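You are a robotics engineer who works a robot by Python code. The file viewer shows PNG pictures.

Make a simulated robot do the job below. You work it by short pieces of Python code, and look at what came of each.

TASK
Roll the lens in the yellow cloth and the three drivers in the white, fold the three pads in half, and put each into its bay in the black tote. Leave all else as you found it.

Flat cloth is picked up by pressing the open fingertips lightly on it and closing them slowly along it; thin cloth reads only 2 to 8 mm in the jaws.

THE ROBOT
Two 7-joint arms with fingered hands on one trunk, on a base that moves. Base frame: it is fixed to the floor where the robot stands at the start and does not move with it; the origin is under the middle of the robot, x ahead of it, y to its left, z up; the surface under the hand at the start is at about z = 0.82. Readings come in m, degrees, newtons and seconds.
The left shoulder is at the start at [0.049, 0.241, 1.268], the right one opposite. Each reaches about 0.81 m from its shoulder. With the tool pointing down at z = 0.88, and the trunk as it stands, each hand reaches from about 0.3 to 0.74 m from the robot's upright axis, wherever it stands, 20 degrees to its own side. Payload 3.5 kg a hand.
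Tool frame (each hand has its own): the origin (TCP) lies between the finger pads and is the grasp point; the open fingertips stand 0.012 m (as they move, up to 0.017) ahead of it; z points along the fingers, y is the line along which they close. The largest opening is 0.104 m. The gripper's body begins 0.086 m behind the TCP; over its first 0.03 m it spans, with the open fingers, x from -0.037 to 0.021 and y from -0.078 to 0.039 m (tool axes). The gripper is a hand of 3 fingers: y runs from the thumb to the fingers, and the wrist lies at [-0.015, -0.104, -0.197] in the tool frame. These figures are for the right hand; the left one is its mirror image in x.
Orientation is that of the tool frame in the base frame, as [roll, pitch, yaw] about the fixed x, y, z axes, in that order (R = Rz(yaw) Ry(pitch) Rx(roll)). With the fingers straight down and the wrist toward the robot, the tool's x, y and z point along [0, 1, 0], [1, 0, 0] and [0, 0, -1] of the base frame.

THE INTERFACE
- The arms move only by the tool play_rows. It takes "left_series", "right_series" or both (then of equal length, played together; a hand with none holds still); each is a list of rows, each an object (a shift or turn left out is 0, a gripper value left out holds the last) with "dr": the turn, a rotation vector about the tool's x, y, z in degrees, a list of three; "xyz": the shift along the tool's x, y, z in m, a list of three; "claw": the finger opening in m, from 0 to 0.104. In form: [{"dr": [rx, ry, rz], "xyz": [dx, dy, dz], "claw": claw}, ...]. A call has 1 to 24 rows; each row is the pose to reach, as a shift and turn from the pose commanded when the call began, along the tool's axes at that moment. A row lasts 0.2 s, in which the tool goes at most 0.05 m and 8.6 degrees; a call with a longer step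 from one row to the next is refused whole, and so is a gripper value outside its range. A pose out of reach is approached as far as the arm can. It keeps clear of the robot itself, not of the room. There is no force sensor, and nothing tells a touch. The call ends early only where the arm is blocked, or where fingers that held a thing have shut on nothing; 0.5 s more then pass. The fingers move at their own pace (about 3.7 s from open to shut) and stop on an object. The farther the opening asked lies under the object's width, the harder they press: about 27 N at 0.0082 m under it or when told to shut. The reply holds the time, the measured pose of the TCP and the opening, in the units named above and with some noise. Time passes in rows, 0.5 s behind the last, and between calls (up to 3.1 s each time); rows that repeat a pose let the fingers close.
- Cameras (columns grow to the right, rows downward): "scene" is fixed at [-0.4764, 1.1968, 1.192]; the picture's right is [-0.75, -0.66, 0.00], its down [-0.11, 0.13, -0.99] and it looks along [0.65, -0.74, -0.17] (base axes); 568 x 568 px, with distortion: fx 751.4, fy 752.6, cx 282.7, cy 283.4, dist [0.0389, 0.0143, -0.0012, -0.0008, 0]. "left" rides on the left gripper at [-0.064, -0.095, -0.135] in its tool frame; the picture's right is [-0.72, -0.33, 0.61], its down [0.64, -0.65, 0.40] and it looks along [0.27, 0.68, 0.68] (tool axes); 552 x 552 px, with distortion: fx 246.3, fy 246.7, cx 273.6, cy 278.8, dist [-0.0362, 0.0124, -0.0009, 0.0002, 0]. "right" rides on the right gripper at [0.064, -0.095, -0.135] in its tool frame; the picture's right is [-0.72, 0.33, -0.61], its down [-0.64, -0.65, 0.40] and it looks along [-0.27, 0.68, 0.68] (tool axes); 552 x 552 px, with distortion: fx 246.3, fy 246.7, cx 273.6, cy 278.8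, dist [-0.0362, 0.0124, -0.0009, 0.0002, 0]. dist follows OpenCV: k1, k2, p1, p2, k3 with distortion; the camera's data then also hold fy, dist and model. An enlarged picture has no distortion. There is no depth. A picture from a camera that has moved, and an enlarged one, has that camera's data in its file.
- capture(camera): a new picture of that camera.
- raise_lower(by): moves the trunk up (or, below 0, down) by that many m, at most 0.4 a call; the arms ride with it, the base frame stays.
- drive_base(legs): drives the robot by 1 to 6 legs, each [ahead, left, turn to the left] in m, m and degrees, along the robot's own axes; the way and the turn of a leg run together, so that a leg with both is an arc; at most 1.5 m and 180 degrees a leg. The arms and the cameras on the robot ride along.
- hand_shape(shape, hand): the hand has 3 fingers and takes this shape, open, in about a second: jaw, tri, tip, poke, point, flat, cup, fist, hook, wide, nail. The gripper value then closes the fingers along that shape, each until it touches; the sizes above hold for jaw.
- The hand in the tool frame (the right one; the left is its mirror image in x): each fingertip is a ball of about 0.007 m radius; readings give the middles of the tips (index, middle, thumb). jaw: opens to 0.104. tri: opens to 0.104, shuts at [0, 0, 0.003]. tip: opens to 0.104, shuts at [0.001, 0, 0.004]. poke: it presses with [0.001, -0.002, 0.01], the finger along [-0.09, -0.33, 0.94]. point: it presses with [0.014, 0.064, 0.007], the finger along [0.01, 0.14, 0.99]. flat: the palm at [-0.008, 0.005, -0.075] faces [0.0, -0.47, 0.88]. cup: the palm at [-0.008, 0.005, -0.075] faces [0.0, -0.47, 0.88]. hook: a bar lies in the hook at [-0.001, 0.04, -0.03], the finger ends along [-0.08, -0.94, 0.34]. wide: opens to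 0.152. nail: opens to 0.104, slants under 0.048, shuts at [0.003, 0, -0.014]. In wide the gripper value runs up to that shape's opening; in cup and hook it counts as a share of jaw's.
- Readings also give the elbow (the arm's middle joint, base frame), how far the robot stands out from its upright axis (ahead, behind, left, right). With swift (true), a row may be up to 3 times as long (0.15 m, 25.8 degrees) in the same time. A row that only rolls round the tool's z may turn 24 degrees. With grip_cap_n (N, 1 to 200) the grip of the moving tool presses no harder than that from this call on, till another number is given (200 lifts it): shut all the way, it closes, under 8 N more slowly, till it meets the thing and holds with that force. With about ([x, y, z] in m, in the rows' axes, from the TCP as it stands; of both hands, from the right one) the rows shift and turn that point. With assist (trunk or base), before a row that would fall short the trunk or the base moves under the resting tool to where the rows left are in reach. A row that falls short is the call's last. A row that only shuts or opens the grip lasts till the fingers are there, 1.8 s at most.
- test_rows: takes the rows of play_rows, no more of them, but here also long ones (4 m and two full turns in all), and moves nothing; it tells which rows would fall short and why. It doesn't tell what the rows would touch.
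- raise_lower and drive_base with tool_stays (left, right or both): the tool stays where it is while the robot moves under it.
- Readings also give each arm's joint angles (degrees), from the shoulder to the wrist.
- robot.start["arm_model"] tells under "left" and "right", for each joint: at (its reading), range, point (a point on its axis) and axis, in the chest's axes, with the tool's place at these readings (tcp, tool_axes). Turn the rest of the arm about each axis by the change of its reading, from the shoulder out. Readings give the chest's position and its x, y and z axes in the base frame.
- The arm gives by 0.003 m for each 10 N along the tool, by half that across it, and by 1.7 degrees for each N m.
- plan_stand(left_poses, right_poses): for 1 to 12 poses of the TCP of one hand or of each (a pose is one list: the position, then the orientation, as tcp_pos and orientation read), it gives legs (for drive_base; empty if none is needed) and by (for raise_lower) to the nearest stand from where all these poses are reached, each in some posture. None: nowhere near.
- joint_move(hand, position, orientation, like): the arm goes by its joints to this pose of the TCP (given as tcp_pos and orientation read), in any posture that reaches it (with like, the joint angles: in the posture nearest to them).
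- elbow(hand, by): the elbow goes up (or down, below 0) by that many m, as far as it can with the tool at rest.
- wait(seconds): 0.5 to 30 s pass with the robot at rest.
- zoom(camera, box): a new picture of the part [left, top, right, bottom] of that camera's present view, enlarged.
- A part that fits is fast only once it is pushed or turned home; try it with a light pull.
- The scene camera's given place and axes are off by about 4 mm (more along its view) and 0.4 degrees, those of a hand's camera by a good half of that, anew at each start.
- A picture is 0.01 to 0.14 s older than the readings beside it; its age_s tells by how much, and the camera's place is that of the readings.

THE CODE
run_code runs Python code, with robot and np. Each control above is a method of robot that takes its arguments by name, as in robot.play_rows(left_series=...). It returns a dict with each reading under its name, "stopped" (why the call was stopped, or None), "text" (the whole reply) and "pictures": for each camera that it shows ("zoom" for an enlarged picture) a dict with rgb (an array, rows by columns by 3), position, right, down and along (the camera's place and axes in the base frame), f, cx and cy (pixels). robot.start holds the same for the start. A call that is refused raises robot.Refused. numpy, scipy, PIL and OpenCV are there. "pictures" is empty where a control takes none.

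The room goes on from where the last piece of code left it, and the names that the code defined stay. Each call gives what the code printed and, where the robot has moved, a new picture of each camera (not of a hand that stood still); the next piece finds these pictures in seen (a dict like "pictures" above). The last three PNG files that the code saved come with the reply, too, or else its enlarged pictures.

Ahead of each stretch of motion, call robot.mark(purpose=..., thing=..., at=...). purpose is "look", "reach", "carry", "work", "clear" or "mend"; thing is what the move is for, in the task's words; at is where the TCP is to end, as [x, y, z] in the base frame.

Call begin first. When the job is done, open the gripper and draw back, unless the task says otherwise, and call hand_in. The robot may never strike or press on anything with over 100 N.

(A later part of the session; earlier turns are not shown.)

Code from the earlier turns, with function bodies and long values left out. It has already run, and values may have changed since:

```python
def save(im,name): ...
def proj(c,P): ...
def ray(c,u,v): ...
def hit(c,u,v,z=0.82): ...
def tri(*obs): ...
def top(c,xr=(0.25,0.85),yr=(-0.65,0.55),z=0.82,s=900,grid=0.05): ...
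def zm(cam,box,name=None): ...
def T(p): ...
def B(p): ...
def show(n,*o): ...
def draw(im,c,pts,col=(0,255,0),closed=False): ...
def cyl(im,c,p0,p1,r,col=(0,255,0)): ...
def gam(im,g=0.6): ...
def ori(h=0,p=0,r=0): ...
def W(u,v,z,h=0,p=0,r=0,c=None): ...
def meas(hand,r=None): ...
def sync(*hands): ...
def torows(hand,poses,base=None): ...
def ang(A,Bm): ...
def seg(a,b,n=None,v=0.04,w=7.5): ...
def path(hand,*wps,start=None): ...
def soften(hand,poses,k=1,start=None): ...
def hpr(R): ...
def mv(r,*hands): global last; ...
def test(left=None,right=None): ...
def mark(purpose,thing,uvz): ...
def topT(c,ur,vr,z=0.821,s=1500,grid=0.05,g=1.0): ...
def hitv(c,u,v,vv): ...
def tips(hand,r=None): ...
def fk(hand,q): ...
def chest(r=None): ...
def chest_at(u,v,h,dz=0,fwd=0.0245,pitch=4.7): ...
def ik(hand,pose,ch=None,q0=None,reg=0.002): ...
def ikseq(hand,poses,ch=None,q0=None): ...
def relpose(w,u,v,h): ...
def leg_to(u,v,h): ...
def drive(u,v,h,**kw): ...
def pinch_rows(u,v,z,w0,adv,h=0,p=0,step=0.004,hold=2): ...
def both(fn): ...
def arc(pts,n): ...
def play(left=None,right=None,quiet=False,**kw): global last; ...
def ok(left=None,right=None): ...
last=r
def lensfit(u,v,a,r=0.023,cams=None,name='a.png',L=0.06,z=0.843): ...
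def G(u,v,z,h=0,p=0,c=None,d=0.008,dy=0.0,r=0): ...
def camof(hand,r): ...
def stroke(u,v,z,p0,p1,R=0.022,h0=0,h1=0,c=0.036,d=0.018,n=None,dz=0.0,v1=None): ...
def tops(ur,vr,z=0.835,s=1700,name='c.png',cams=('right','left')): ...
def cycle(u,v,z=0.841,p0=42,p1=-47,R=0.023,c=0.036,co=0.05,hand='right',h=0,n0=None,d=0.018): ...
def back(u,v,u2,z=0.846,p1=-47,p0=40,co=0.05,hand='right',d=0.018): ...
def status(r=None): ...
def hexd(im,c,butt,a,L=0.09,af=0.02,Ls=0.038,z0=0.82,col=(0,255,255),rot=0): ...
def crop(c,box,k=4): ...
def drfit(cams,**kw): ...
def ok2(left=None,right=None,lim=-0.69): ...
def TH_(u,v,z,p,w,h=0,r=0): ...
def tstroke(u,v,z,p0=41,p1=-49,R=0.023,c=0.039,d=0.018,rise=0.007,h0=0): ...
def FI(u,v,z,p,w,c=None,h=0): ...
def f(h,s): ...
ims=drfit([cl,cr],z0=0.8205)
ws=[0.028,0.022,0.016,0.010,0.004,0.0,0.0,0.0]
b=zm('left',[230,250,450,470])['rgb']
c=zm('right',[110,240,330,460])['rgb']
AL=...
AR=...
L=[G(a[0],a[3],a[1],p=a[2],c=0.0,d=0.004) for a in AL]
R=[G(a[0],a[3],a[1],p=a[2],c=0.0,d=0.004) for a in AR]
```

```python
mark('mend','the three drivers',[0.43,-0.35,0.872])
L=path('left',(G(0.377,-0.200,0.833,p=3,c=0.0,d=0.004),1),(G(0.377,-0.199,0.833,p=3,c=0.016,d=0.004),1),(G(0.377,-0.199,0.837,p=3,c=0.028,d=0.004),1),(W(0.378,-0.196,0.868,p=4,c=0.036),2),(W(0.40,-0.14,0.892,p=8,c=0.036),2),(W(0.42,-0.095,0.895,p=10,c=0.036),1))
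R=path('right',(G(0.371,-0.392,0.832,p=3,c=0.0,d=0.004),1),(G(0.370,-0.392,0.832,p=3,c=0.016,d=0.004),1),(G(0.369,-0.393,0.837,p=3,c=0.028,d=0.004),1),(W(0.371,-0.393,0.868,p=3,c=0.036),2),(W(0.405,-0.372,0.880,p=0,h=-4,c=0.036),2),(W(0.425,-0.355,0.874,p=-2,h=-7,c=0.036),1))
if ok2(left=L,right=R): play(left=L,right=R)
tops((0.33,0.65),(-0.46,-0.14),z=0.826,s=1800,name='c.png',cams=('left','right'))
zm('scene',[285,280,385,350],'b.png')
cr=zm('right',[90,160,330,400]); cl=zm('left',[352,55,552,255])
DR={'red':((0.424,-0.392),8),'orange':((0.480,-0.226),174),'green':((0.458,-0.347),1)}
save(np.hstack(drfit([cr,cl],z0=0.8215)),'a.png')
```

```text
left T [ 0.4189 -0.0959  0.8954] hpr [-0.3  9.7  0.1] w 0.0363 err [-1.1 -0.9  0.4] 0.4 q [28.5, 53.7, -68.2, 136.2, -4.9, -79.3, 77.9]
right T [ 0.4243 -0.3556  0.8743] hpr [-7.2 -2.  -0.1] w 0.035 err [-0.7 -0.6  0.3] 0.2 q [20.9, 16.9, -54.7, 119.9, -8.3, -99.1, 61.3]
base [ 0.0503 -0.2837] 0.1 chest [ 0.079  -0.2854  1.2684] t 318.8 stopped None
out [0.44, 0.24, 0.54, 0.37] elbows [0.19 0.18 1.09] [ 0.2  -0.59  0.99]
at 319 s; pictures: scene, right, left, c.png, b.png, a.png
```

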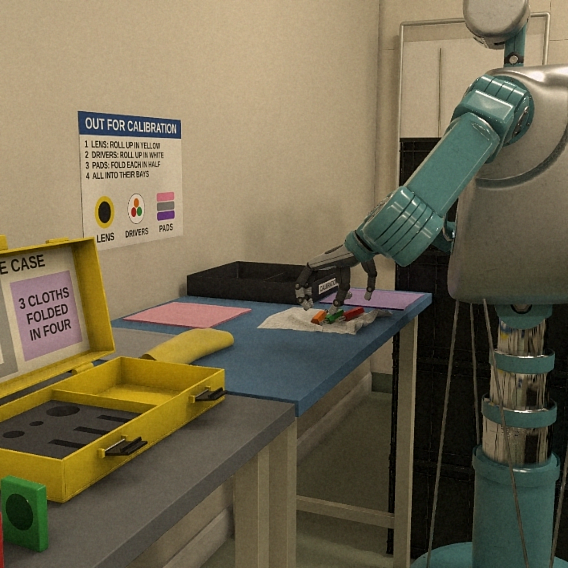

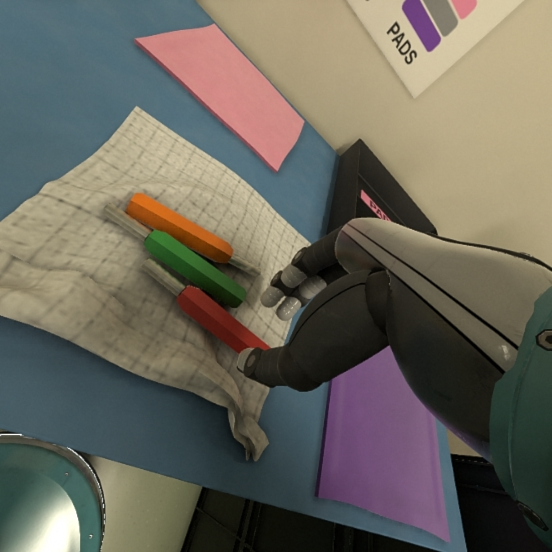

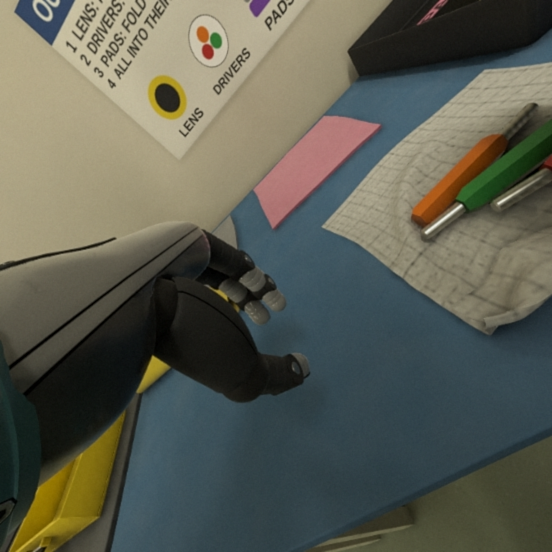

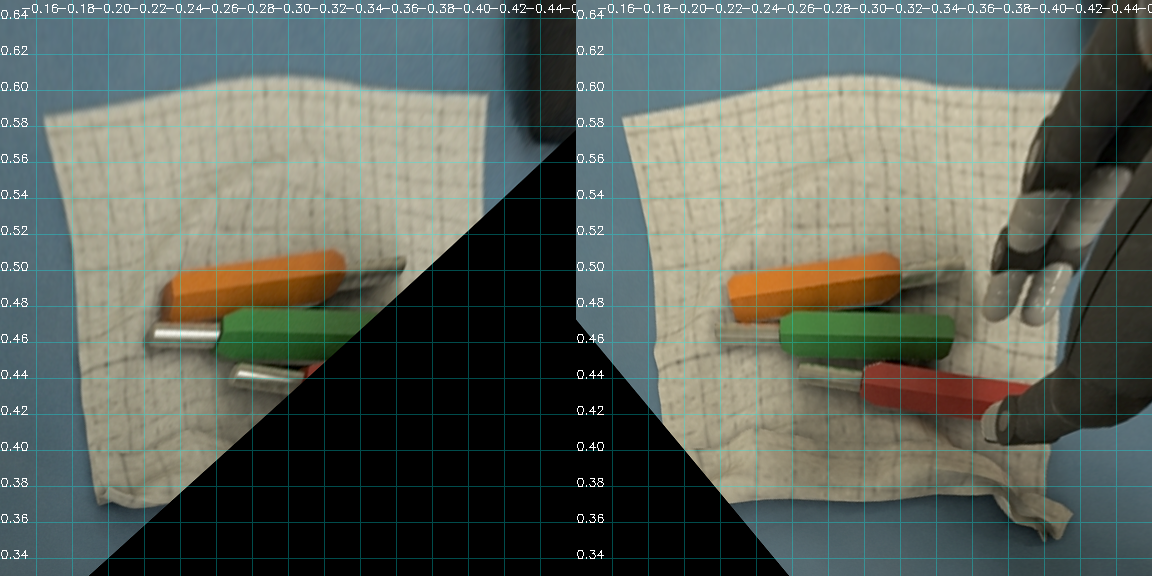

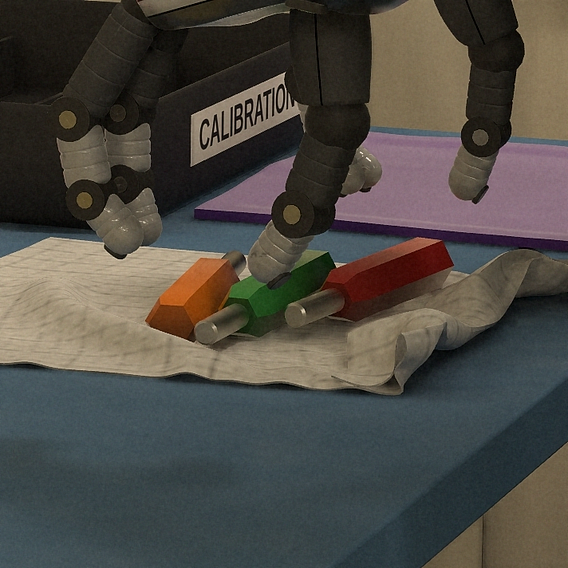

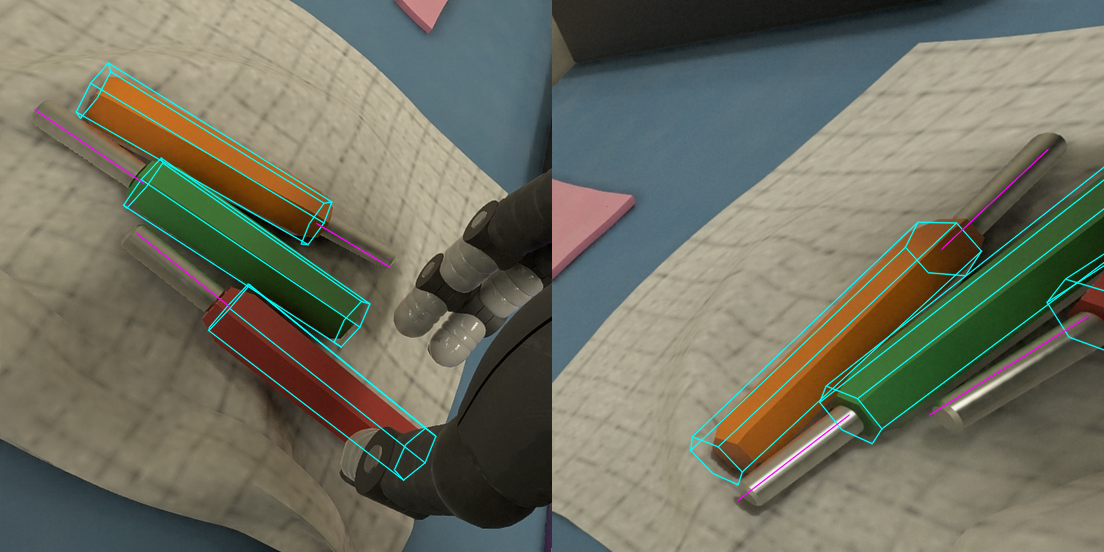

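```python
mark('mend','the three drivers',[0.427,-0.365,0.832])
R=path('right',(W(0.429,-0.364,0.853,h=-8,c=0.031),1),(W(0.429,-0.365,0.8335,h=-8,c=0.030),2),(W(0.4275,-0.365,0.8318,h=-8,c=0.024),1),(W(0.4272,-0.365,0.8318,h=-8,c=0.011),1),(W(0.4272,-0.365,0.8318,h=-8,c=0.011),1))
if ok2(right=R): play(right=R,grip_cap_n=10)
print(np.round(T(tips('right')),4))
if last['right_opening']>0.017:
    mark('mend','the three drivers',[0.4735,-0.322,0.858])
    R=path('right',(W(0.426,-0.365,0.848,h=-8,c=0.011),1),(W(0.436,-0.355,0.866,h=-5,c=0.011),1),(W(0.468,-0.326,0.868,h=1,c=0.011),2),(W(0.4735,-0.322,0.860,h=2.5,c=0.011),1))
    if ok2(right=R): play(right=R)
a=zm('scene',[290,295,350,340],'b.png'); c=zm('right',[110,190,330,410])
DR={'orange':((0.479,-0.228),174),'green':((0.458,-0.347),1)}
ims=drfit([c,zm('left',[380,55,552,255])],z0=0.8215); save(np.hstack(ims),'a.png')
print(np.round(T(tips('right')),4))
```

```text
left T [ 0.419  -0.0948  0.8951] hpr [-0.2  9.6  0.1] w 0.0363 err [-1.   0.2  0.1] 0.5 q [28.5, 53.7, -68.1, 136.2, -4.9, -79.3, 77.8]
right T [ 0.4271 -0.365   0.8319] hpr [-8.   0.1  0. ] w 0.0216 err [-0.1  0.   0.1] 0.1 q [17.3, 19.3, -55.8, 114.6, -12.4, -89.6, 64.7]
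base [ 0.0503 -0.2836] 0.1 chest [ 0.0792 -0.2845  1.2683] t 320.9 stopped None
out [0.43, 0.24, 0.54, 0.38] elbows [0.19 0.18 1.09] [ 0.18 -0.6   0.98]
[[ 0.446  -0.3613  0.8279]
 [ 0.443  -0.3784  0.8283]
 [ 0.4123 -0.362   0.8301]]
Traceback (most recent call last):
  File "code128", line 5, in <module>
    if last['right_opening']>0.017:
       ~~~~^^^^^^^^^^^^^^^^^
KeyError: 'right_opening'
at 321 s; pictures: scene, right
```

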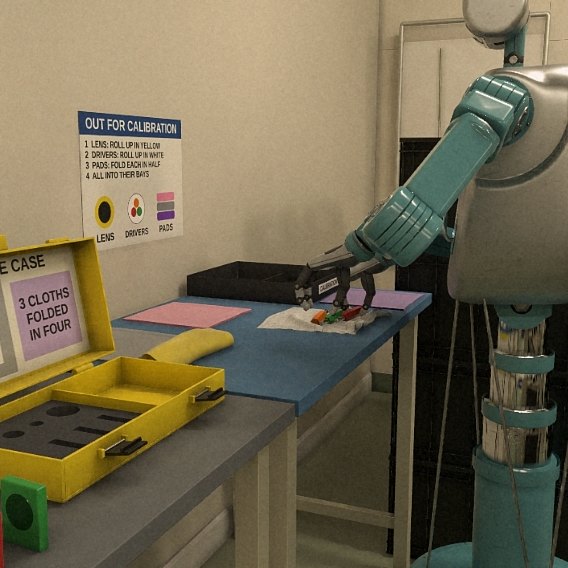

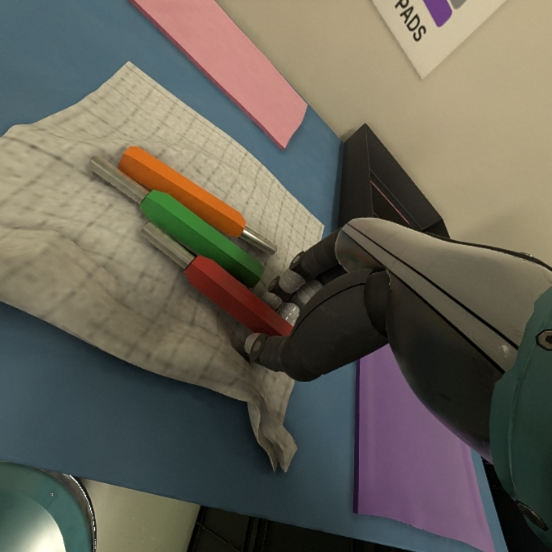

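```python
print([k for k in last if k.startswith('right')])
mark('mend','the three drivers',[0.4735,-0.322,0.860])
R=path('right',(W(0.426,-0.365,0.848,h=-8,c=0.011),1),(W(0.436,-0.355,0.867,h=-5,c=0.011),1),(W(0.468,-0.326,0.870,h=1,c=0.011),2),(W(0.4735,-0.322,0.861,h=2.5,c=0.011),1))
if ok2(right=R): play(right=R)
a=zm('scene',[290,295,350,340],'b.png'); c=zm('right',[110,190,330,410])
DR={'orange':((0.479,-0.228),174),'green':((0.458,-0.347),1)}
ims=drfit([c,zm('left',[380,55,552,255])],z0=0.8215); save(np.hstack(ims),'a.png')
print(np.round(T(tips('right')),4))
```

```text
['right_tcp_pos', 'right_orientation', 'right_gripper_width', 'right_shape', 'right_fingertips', 'right_joint angles', 'right_elbow', "right joints allow a turn about the tool's z of"]
left T [ 0.4191 -0.0949  0.8951] hpr [-0.2  9.6  0.1] w 0.0363 err [-0.9  0.1  0.1] 0.5 q [28.6, 53.7, -68.1, 136.3, -4.8, -79.4, 77.8]
right T [ 0.4732 -0.322   0.8609] hpr [ 2.3 -0.3  0.1] w 0.0216 err [-0.3  0.  -0.1] 0.4 q [27.2, 14.0, -55.4, 108.2, -3.3, -87.4, 54.8]
base [ 0.0503 -0.2837] 0.1 chest [ 0.0793 -0.2845  1.2678] t 322.4 stopped None
out [0.48, 0.24, 0.54, 0.36] elbows [0.19 0.18 1.09] [ 0.23 -0.57  1.  ]
[[ 0.4902 -0.3152  0.8581]
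 [ 0.4903 -0.3321  0.8572]
 [ 0.458  -0.3217  0.8592]]
at 322 s; pictures: scene, right, b.png, a.png
```

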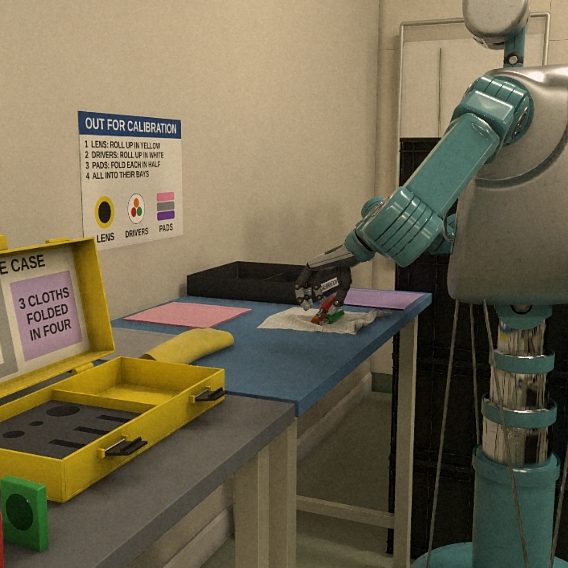

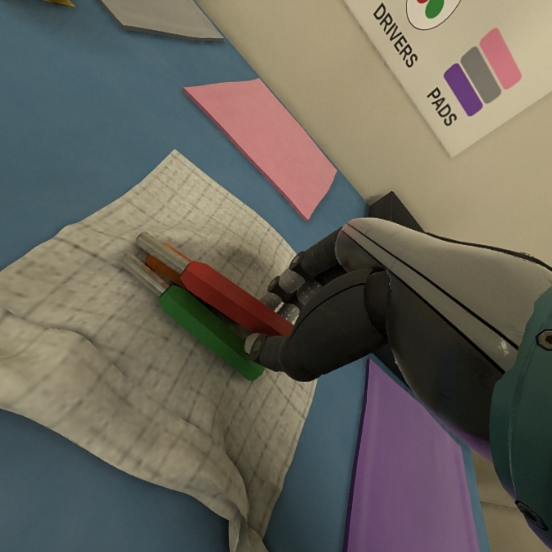

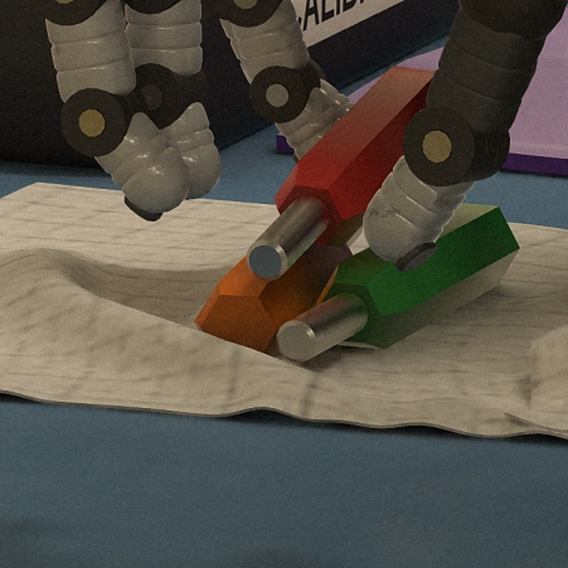

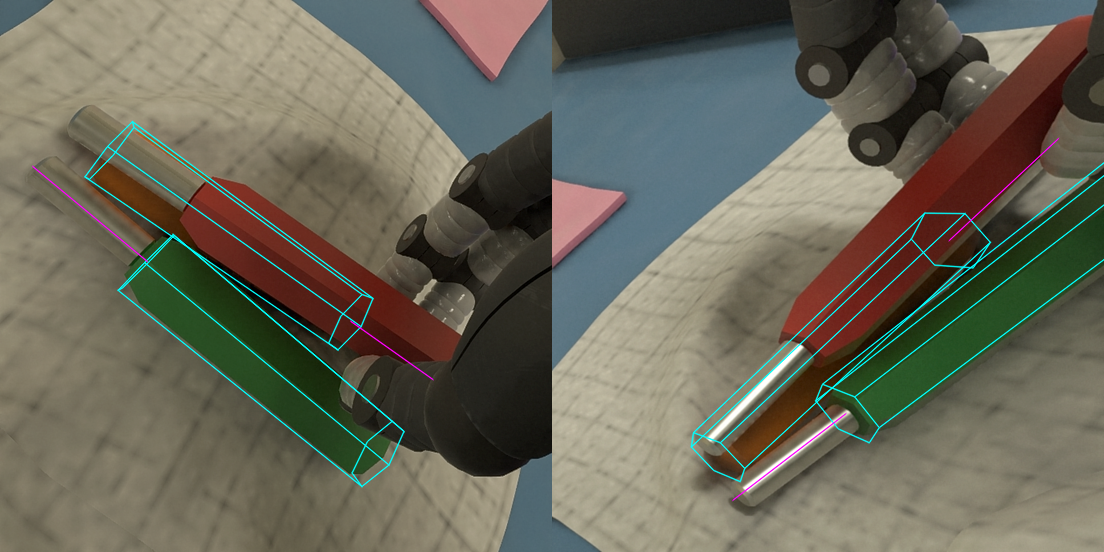

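```python
cl=zm('left',[380,55,552,255])
print(T(tri((c,82,120),(cl,160,445))[0]),T(tri((c,192,205),(cl,246,350))[0]),T(tri((c,47,168),(cl,198,497))[0]))
```

```text
[ 0.4669 -0.2228  0.8509] [ 0.4675 -0.2557  0.8559] [ 0.4609 -0.2225  0.8298]
at 322 s; pictures: 597_zoom.png
```

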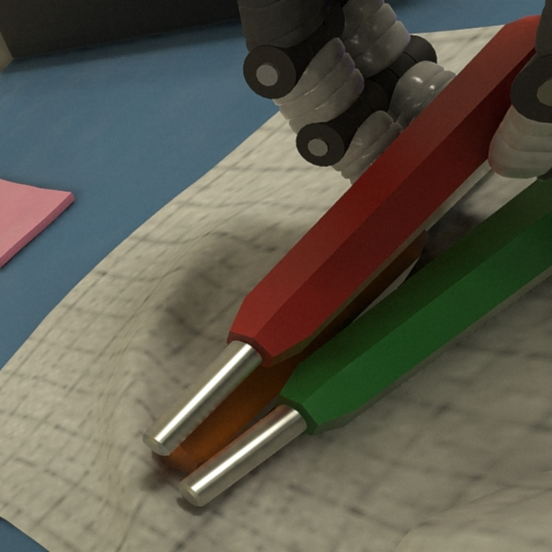

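```python
sg=np.sign((ori(0,0,5)@np.array([1.,0,0]))[2]); print(sg)
mark('mend','the three drivers',[0.474,-0.322,0.8525])
R=path('right',(W(0.474,-0.322,0.856,h=0.5,r=3*sg,c=0.011),1),(W(0.474,-0.322,0.8518,h=0,r=4.5*sg,c=0.011),1),(W(0.474,-0.322,0.8518,h=0,r=4.5*sg,c=0.028),1),(W(0.474,-0.322,0.854,h=0,r=4.5*sg,c=0.038),1))
if ok2(right=R): play(right=R,quiet=True)
mark('reach','white cloth',[0.39,-0.378,0.866])
R=path('right',(W(0.474,-0.324,0.884,h=0,r=2*sg,c=0.042),1),(W(0.435,-0.355,0.888,p=2,c=0.042),2),(W(0.392,-0.378,0.866,p=3,c=0.042),2))
L=path('left',(W(0.417,-0.105,0.895,p=9,c=0.042),1),(W(0.405,-0.16,0.886,p=6,c=0.042),2),(W(0.388,-0.203,0.866,p=3,c=0.042),2))
R=soften('right',R);L=soften('left',L)
if ok2(left=L,right=R): play(left=L,right=R)
a=zm('scene',[295,290,385,350],'b.png')
tops((0.32,0.56),(-0.44,-0.13),z=0.826,s=2000,name='c.png',cams=('left','right'))
b=zm('left',[240,240,440,440])['rgb']; c=zm('right',[110,240,310,440])['rgb']
save(gam(np.hstack([b,c]),0.9),'a.png')
```

```text
1.0
left T [ 0.3869 -0.2028  0.8652] hpr [-0.2  3.   0.1] w 0.0416 err [-1.1  0.2 -0.8] 0.2 q [29.4, 30.3, -74.8, 127.7, -7.3, -94.6, 75.9]
right T [ 0.3917 -0.3781  0.8663] hpr [0.1 3.  0.1] w 0.042 err [-0.3 -0.1  0.3] 0.1 q [14.7, 27.2, -58.2, 128.6, -12.5, -90.6, 61.3]
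base [ 0.0503 -0.2836] 0.1 chest [ 0.0793 -0.284   1.2682] t 326.6 stopped None
out [0.4, 0.24, 0.43, 0.43] elbows [0.22 0.08 1.02] [ 0.16 -0.64  0.99]
at 327 s; pictures: scene, right, left, b.png, c.png, a.png
```

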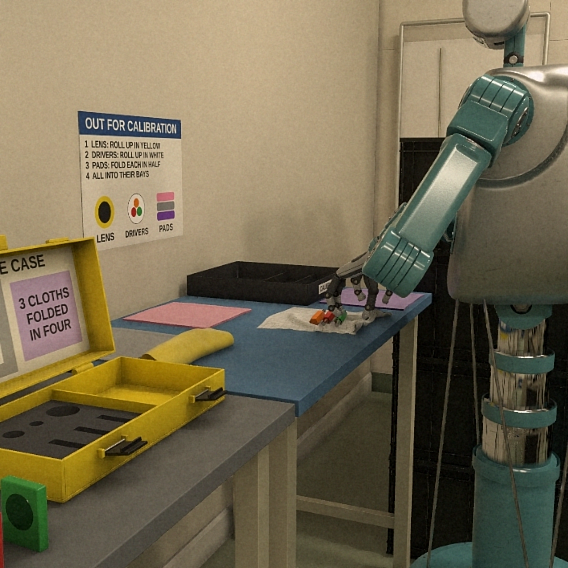

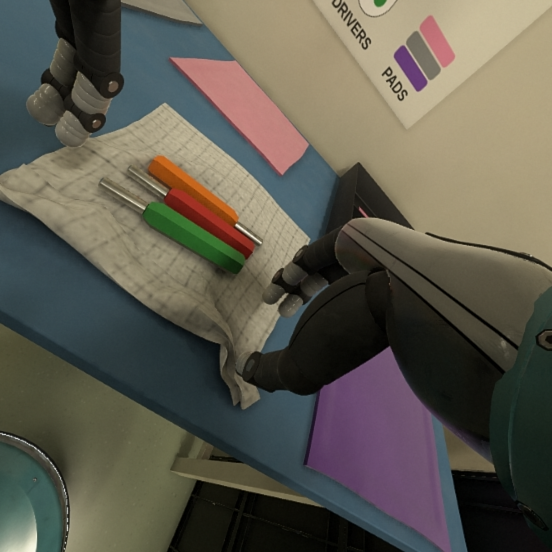

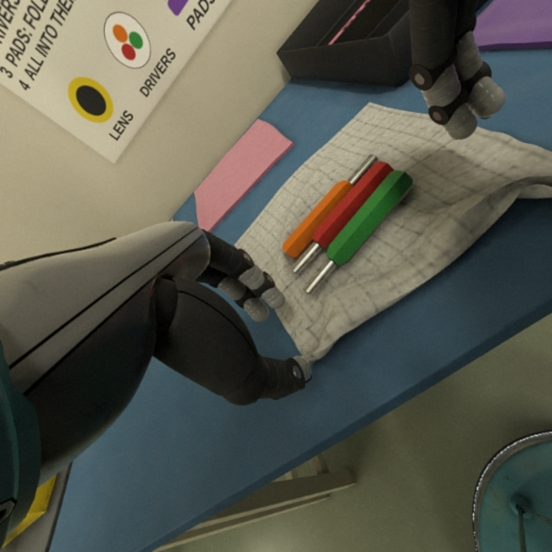

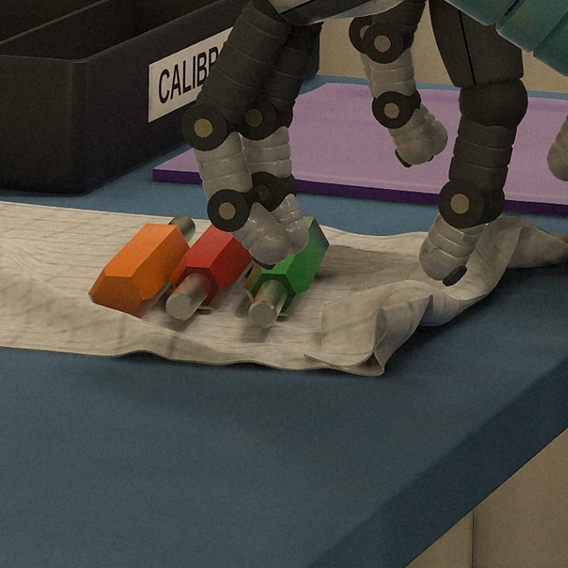

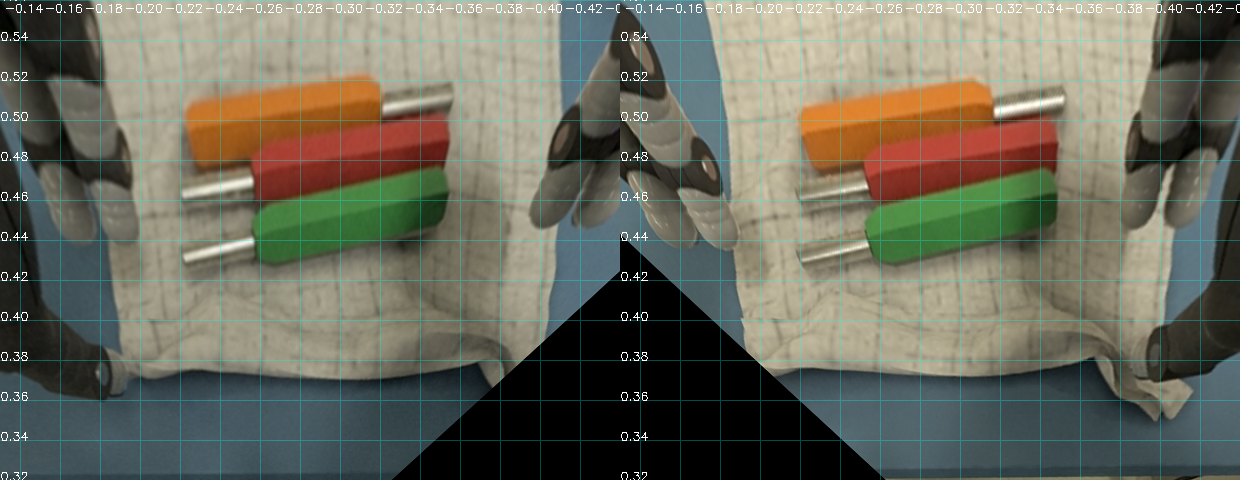

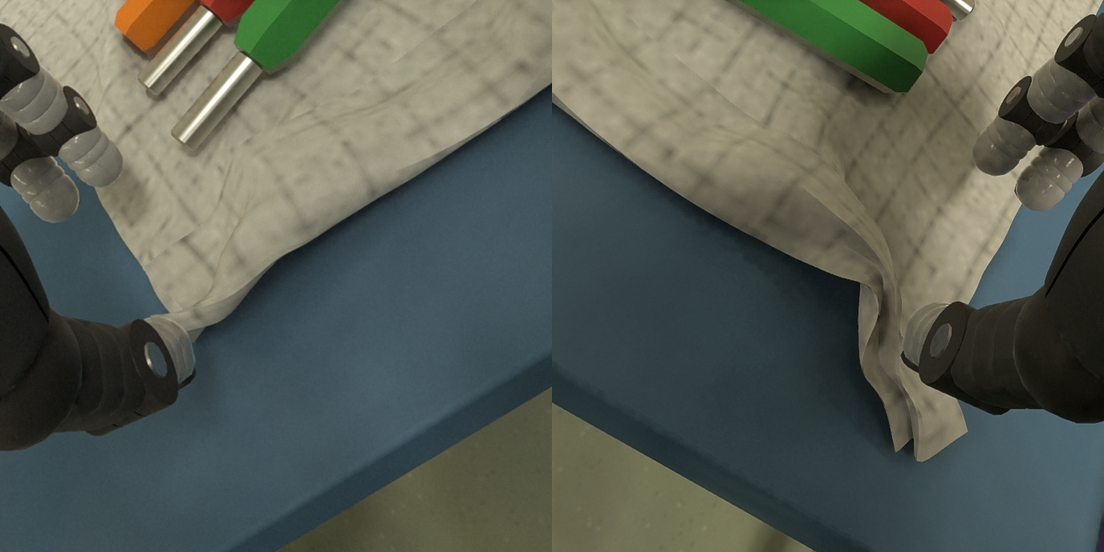

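```python
mark('reach','white cloth',[0.37,-0.381,0.833])
VL,VR=-0.203,-0.381
L=path('left',(TH_(0.384,VL,0.846,12,0.032),1),(TH_(0.384,VL,0.8280,14,0.028),2),(TH_(0.372,VL,0.8272,12,0.030),2),(TH_(0.364,VL,0.8277,4,0.034),1))
R=path('right',(TH_(0.353,VR,0.850,2,0.044),2),(TH_(0.349,VR,0.834,1,0.044),2),(TH_(0.349,VR,0.8288,1,0.042),2))
ws=[0.031,0.026,0.021,0.016,0.011,0.006,0.0,0.0,0.0]
L+=[TH_(0.364,VL,0.828,2.5,w) for w in ws]
wr=[0.036,0.030,0.024,0.018,0.012,0.006,0.0,0.0,0.0]
R+=[TH_(0.349+0.012*min(1,(i+1)/6),VR,0.8288,1,w) for i,w in enumerate(wr)]
if ok2(left=L,right=R): play(left=L,right=R,grip_cap_n=20)
b=zm('left',[220,230,420,430])['rgb']
c=zm('right',[130,230,330,430])['rgb']
save(gam(np.hstack([b,c]),0.8),'a.png')
zm('scene',[325,300,395,350],'b.png')
print(np.round(T(tips('left')),4),np.round(T(tips('right')),4))
```

```text
Traceback (most recent call last):
  File "code132", line 9, in <module>
    if ok2(left=L,right=R): play(left=L,right=R,grip_cap_n=20)
                            ~~~~^^^^^^^^^^^^^^^^^^^^^^^^^^^^^^
  File "code32", line 11, in play
    r=robot.play_rows(**a,**kw); last=r; LOG.append(r)
Refused: row 1 steps farther than a row can; nothing moved
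at 327 s; pictures: scene
```

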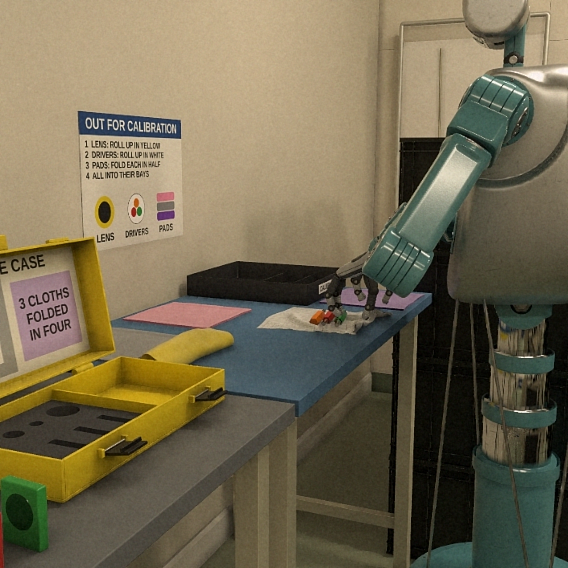

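```python
L[0]=TH_(0.380,VL,0.846,10,0.032)
if ok2(left=L,right=R): play(left=L,right=R,grip_cap_n=20)
b=zm('left',[220,230,420,430])['rgb']
c=zm('right',[130,230,330,430])['rgb']
save(gam(np.hstack([b,c]),0.8),'a.png')
zm('scene',[325,300,395,350],'b.png')
print(np.round(T(tips('left')),4),np.round(T(tips('right')),4))
```

```text
left T [ 0.3708 -0.2025  0.8318] hpr [0.  2.5 0. ] w 0.0085 err [-0.6  0.5 -0. ] 0.0 q [26.0, 30.8, -77.3, 124.1, -11.5, -90.4, 78.7]
right T [ 0.3686 -0.3805  0.8334] hpr [0.1 1.1 0.2] w 0.0 err [0.1 0.5 1. ] 0.2 q [10.4, 28.6, -59.6, 126.2, -14.9, -86.3, 63.7]
base [ 0.0503 -0.2836] 0.1 chest [ 0.0793 -0.2844  1.2679] t 330.0 stopped None
out [0.37, 0.24, 0.44, 0.43] elbows [0.2  0.09 1.01] [ 0.14 -0.65  0.99]
[[ 0.3807 -0.2092  0.8293]
 [ 0.3788 -0.1918  0.8306]
 [ 0.3674 -0.2033  0.8313]] [[ 0.3711 -0.374   0.8297]
 [ 0.3723 -0.3925  0.8287]
 [ 0.3594 -0.3814  0.83  ]]
at 330 s; pictures: scene, right, left, a.png, b.png
```

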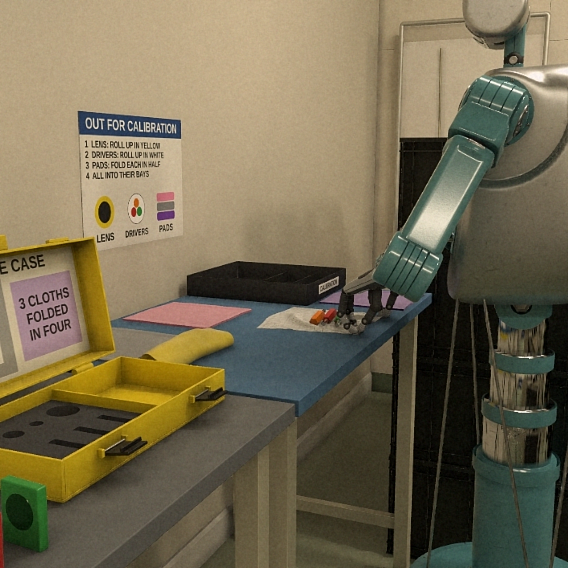

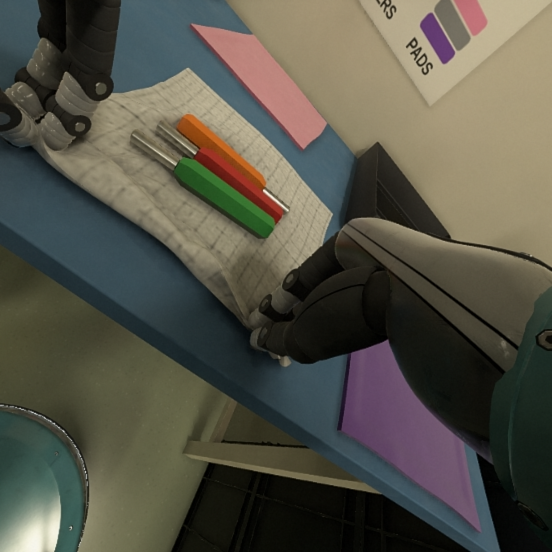

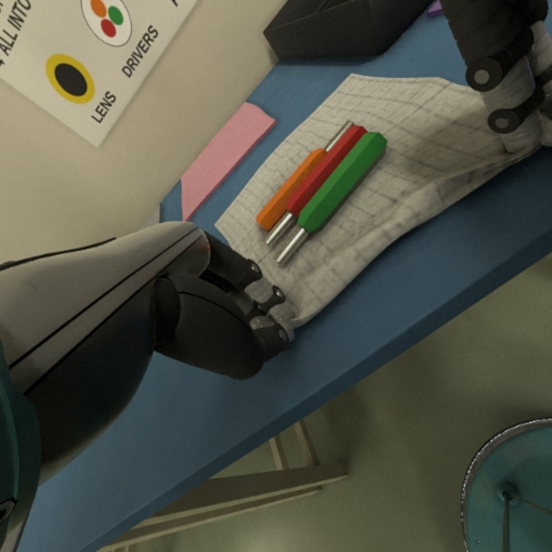

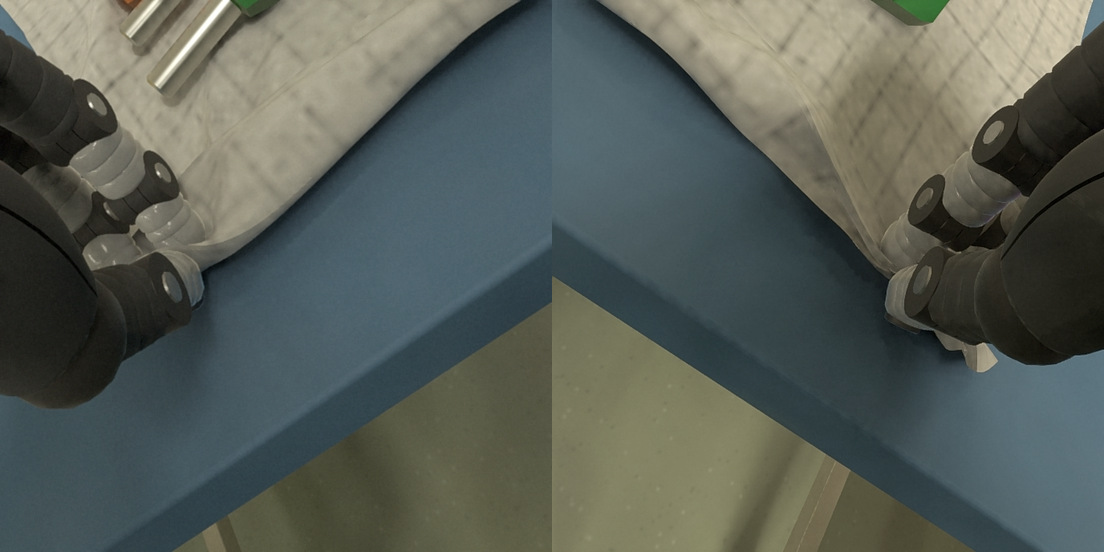

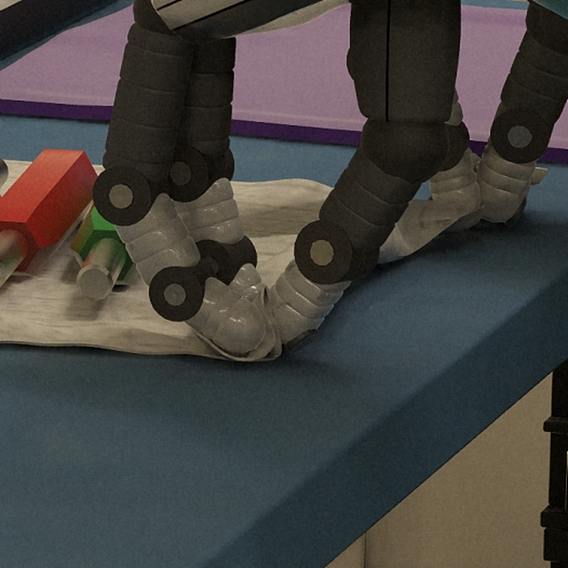

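```python
mark('work','white cloth',[0.52,-0.382,0.858])
AL=arc([(0.373,0.830,2,-0.203),(0.383,0.856,0,-0.203),(0.415,0.880,-4,-0.202),(0.462,0.880,-10,-0.201),(0.497,0.856,-12,-0.200)],11)
AR=arc([(0.366,0.830,1,-0.381),(0.378,0.862,0,-0.381),(0.420,0.892,-4,-0.381),(0.478,0.889,-10,-0.382),(0.520,0.856,-12,-0.383)],11)
L=[G(a[0],a[3],a[1],p=a[2],c=0.0,d=0.004) for a in AL]
R=[G(a[0],a[3],a[1],p=a[2],c=0.0,d=0.004) for a in AR]
if ok2(left=L,right=R): play(left=L,right=R)
zm('scene',[275,280,365,345],'b.png')
tops((0.40,0.64),(-0.44,-0.13),z=0.842,s=2000,name='c.png',cams=('left','right'))
```

```text
left T [ 0.4973 -0.1999  0.859 ] hpr [ -0.1 -11.9  -0.1] w 0.0036 err [-0.6  0.1 -0.9] 0.2 q [42.3, 22.7, -60.8, 101.2, 21.9, -87.3, 59.8]
right T [ 0.521  -0.3834  0.8604] hpr [ -0.  -11.8  -0.1] w 0.0 err [ 0.2 -0.4  0.5] 0.2 q [34.1, 16.1, -44.5, 97.3, 14.2, -89.0, 44.7]
base [ 0.0503 -0.2836] 0.1 chest [ 0.0792 -0.2844  1.2681] t 333.1 stopped None
out [0.53, 0.24, 0.4, 0.38] elbows [0.29 0.05 1.05] [ 0.26 -0.59  1.02]
at 333 s; pictures: scene, right, left, b.png, c.png
```

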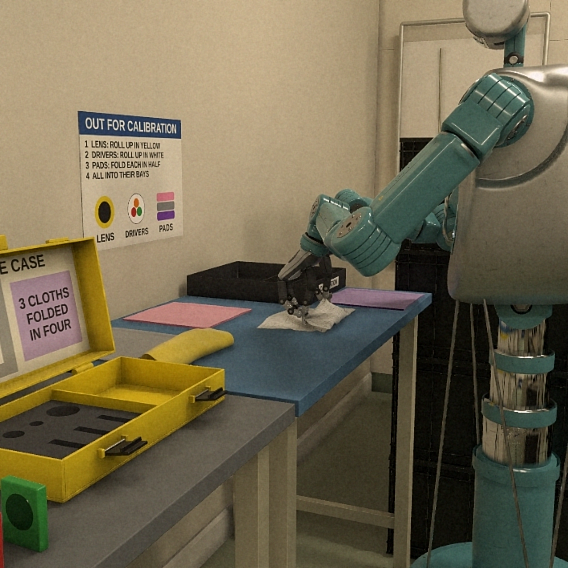

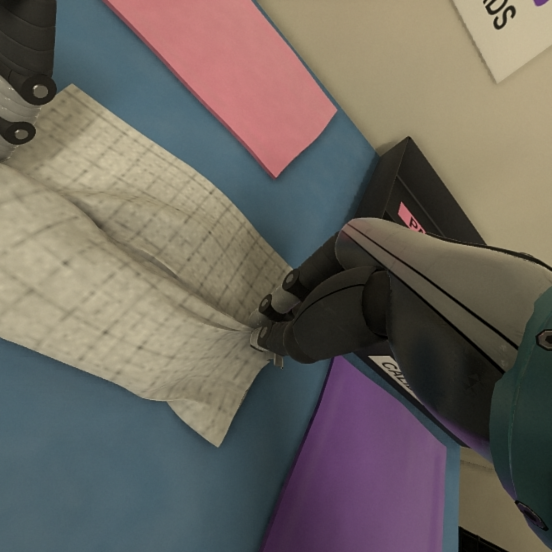

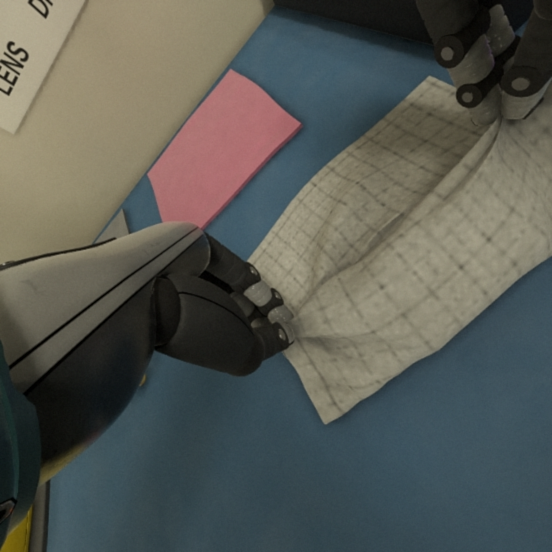

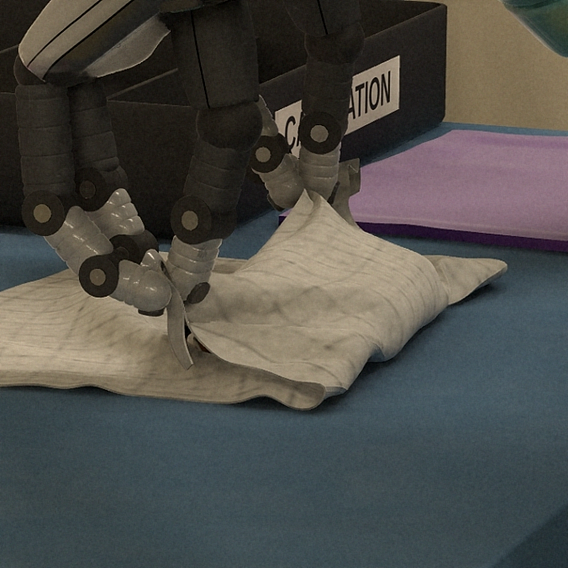

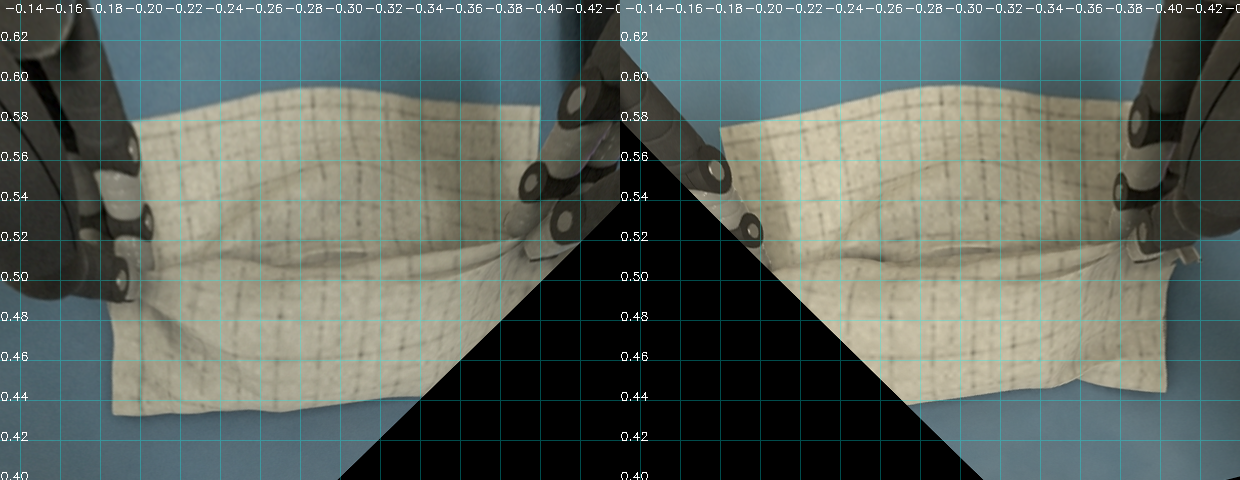

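```python
mark('work','white cloth',[0.524,-0.383,0.838])
L=path('left',(G(0.506,-0.200,0.846,p=-9,c=0.0,d=0.004),1),(G(0.504,-0.200,0.835,p=-4,c=0.0,d=0.004),2),(G(0.504,-0.200,0.835,p=-4,c=0.016,d=0.004),1),(G(0.505,-0.199,0.839,p=-3,c=0.028,d=0.004),1))
R=path('right',(G(0.526,-0.383,0.846,p=-9,c=0.0,d=0.004),1),(G(0.523,-0.383,0.834,p=-4,c=0.0,d=0.004),2),(G(0.523,-0.383,0.834,p=-4,c=0.016,d=0.004),1),(G(0.524,-0.384,0.839,p=-3,c=0.028,d=0.004),1))
if ok2(left=L,right=R): play(left=L,right=R,quiet=True)
mark('reach','white cloth',[0.562,-0.383,0.866])
L=path('left',(W(0.508,-0.198,0.864,p=-2,c=0.036),2),(W(0.528,-0.197,0.874,p=-1,c=0.046),1),(W(0.548,-0.196,0.866,p=0,c=0.052),2))
R=path('right',(W(0.527,-0.384,0.864,p=-2,c=0.036),2),(W(0.545,-0.384,0.874,p=-1,c=0.046),1),(W(0.562,-0.383,0.866,p=0,c=0.052),2))
L=soften('left',L);R=soften('right',R)
if ok2(left=L,right=R): play(left=L,right=R)
zm('scene',[255,280,360,345],'b.png')
tops((0.42,0.66),(-0.44,-0.13),z=0.822,s=2000,name='c.png',cams=('left','right'))
```

```text
left T [ 0.5473 -0.1959  0.8652] hpr [-0.2 -0.2  0. ] w 0.0494 err [-0.7  0.1 -0.8] 0.3 q [43.4, 23.2, -62.5, 98.4, 12.4, -78.5, 61.5]
right T [ 0.5618 -0.3828  0.8662] hpr [0.1 0.  0. ] w 0.0496 err [-0.2  0.2  0.2] 0.1 q [34.1, 16.9, -46.4, 96.2, 6.0, -78.8, 47.3]
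base [ 0.0503 -0.2836] 0.1 chest [ 0.0794 -0.2845  1.2677] t 336.7 stopped None
out [0.58, 0.24, 0.41, 0.38] elbows [0.29 0.05 1.05] [ 0.26 -0.59  1.02]
at 337 s; pictures: scene, right, left, b.png, c.png
```

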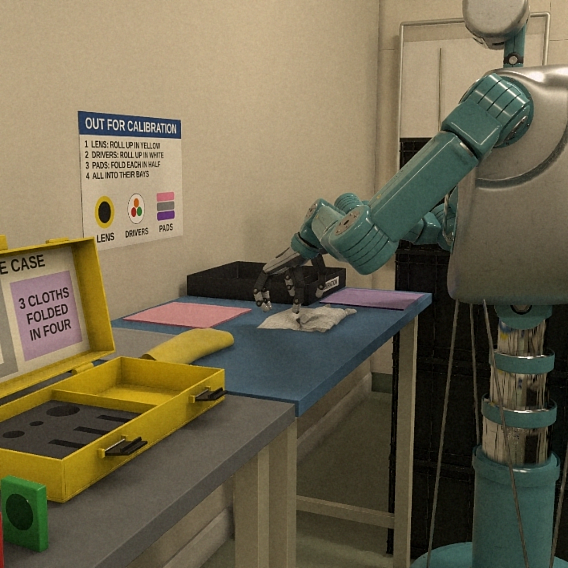

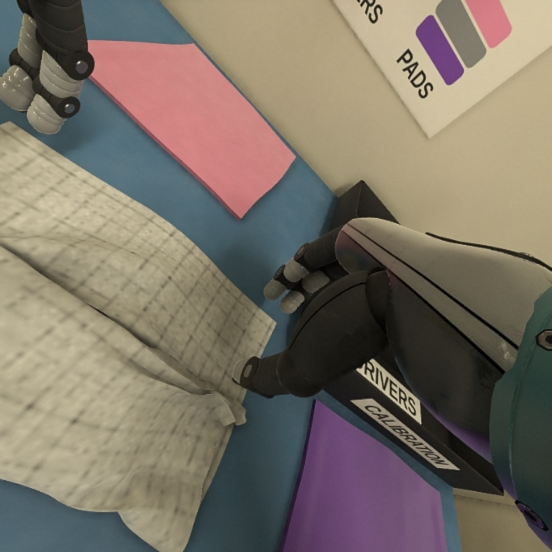

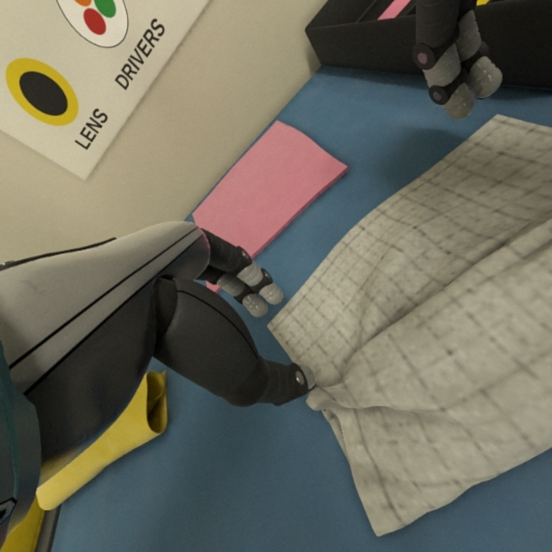

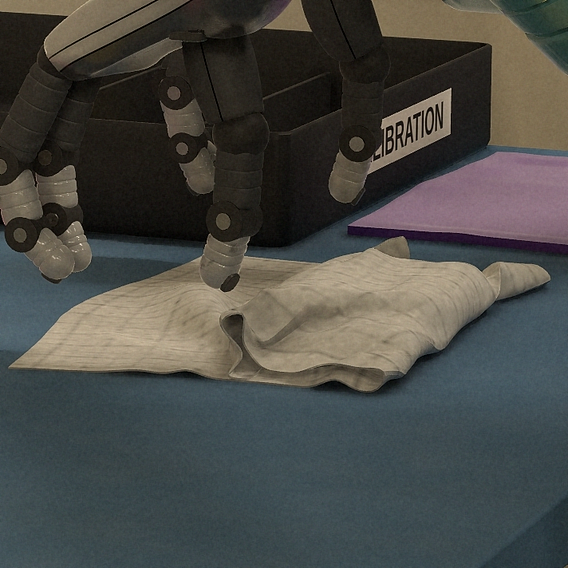

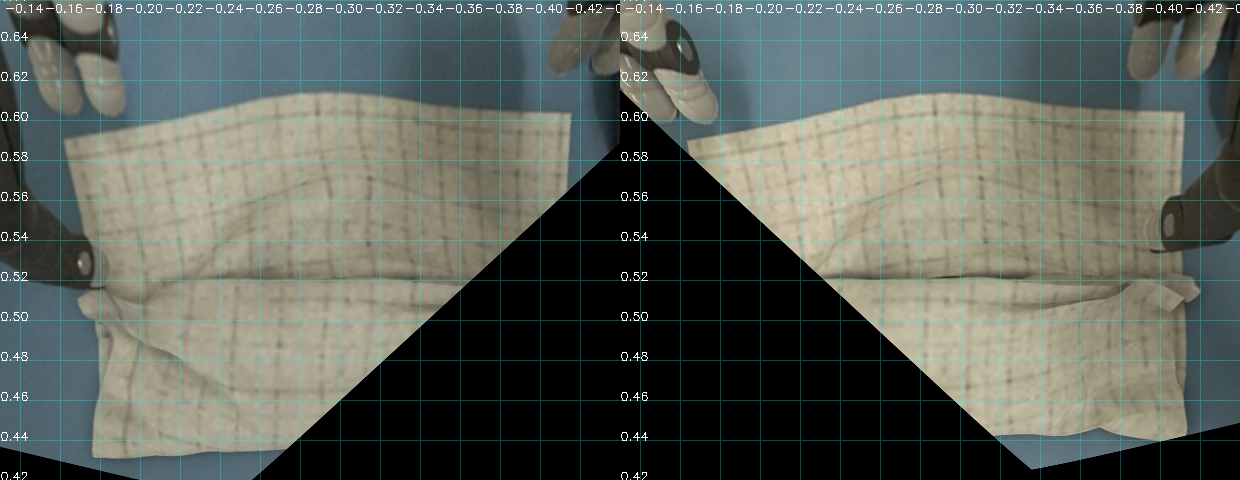

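```python
mark('reach','white cloth',[0.55,-0.385,0.831])
VL,VR=-0.197,-0.385; uL,uR=0.5245,0.5325
L=path('left',(TH_(uL,VL,0.842,0,0.048),1),(TH_(uL,VL,0.8272,0,0.048),2))
R=path('right',(TH_(uR,VR,0.842,0,0.048),1),(TH_(uR,VR,0.8268,0,0.048),2))
ws=[0.044,0.040,0.036,0.032,0.028,0.024,0.020]
L+=[TH_(uL,VL,0.8272,0,w) for w in ws]; R+=[TH_(uR,VR,0.8268,0,w) for w in ws]
if ok2(left=L,right=R): play(left=L,right=R)
b=zm('left',[200,200,420,420])['rgb']
c=zm('right',[130,200,350,420])['rgb']
save(gam(np.hstack([b,c]),0.8),'a.png')
zm('scene',[255,280,345,345],'b.png')
print(np.round(T(tips('left')),4),np.round(T(tips('right')),4))
```

```text
left T [ 0.5415 -0.1975  0.8317] hpr [-0.2 -0.   0.1] w 0.0161 err [-0.5 -0.5  1. ] 0.2 q [41.1, 22.6, -64.7, 94.5, 9.3, -73.7, 63.6]
right T [ 0.5494 -0.385   0.8314] hpr [0.1 0.  0. ] w 0.0204 err [-0.6 -0.   1.1] 0.1 q [30.3, 17.2, -47.3, 94.0, 3.1, -73.7, 48.7]
base [ 0.0503 -0.2836] 0.1 chest [ 0.0788 -0.2845  1.268 ] t 339.2 stopped None
out [0.56, 0.24, 0.4, 0.38] elbows [0.28 0.05 1.04] [ 0.24 -0.59  1.01]
[[ 0.5549 -0.2032  0.8287]
 [ 0.5573 -0.1867  0.8292]
 [ 0.5282 -0.1966  0.8297]] [[ 0.5653 -0.3792  0.8278]
 [ 0.5668 -0.396   0.8281]
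 [ 0.5333 -0.385   0.8287]]
at 340 s; pictures: scene, right, left, a.png, b.png
```

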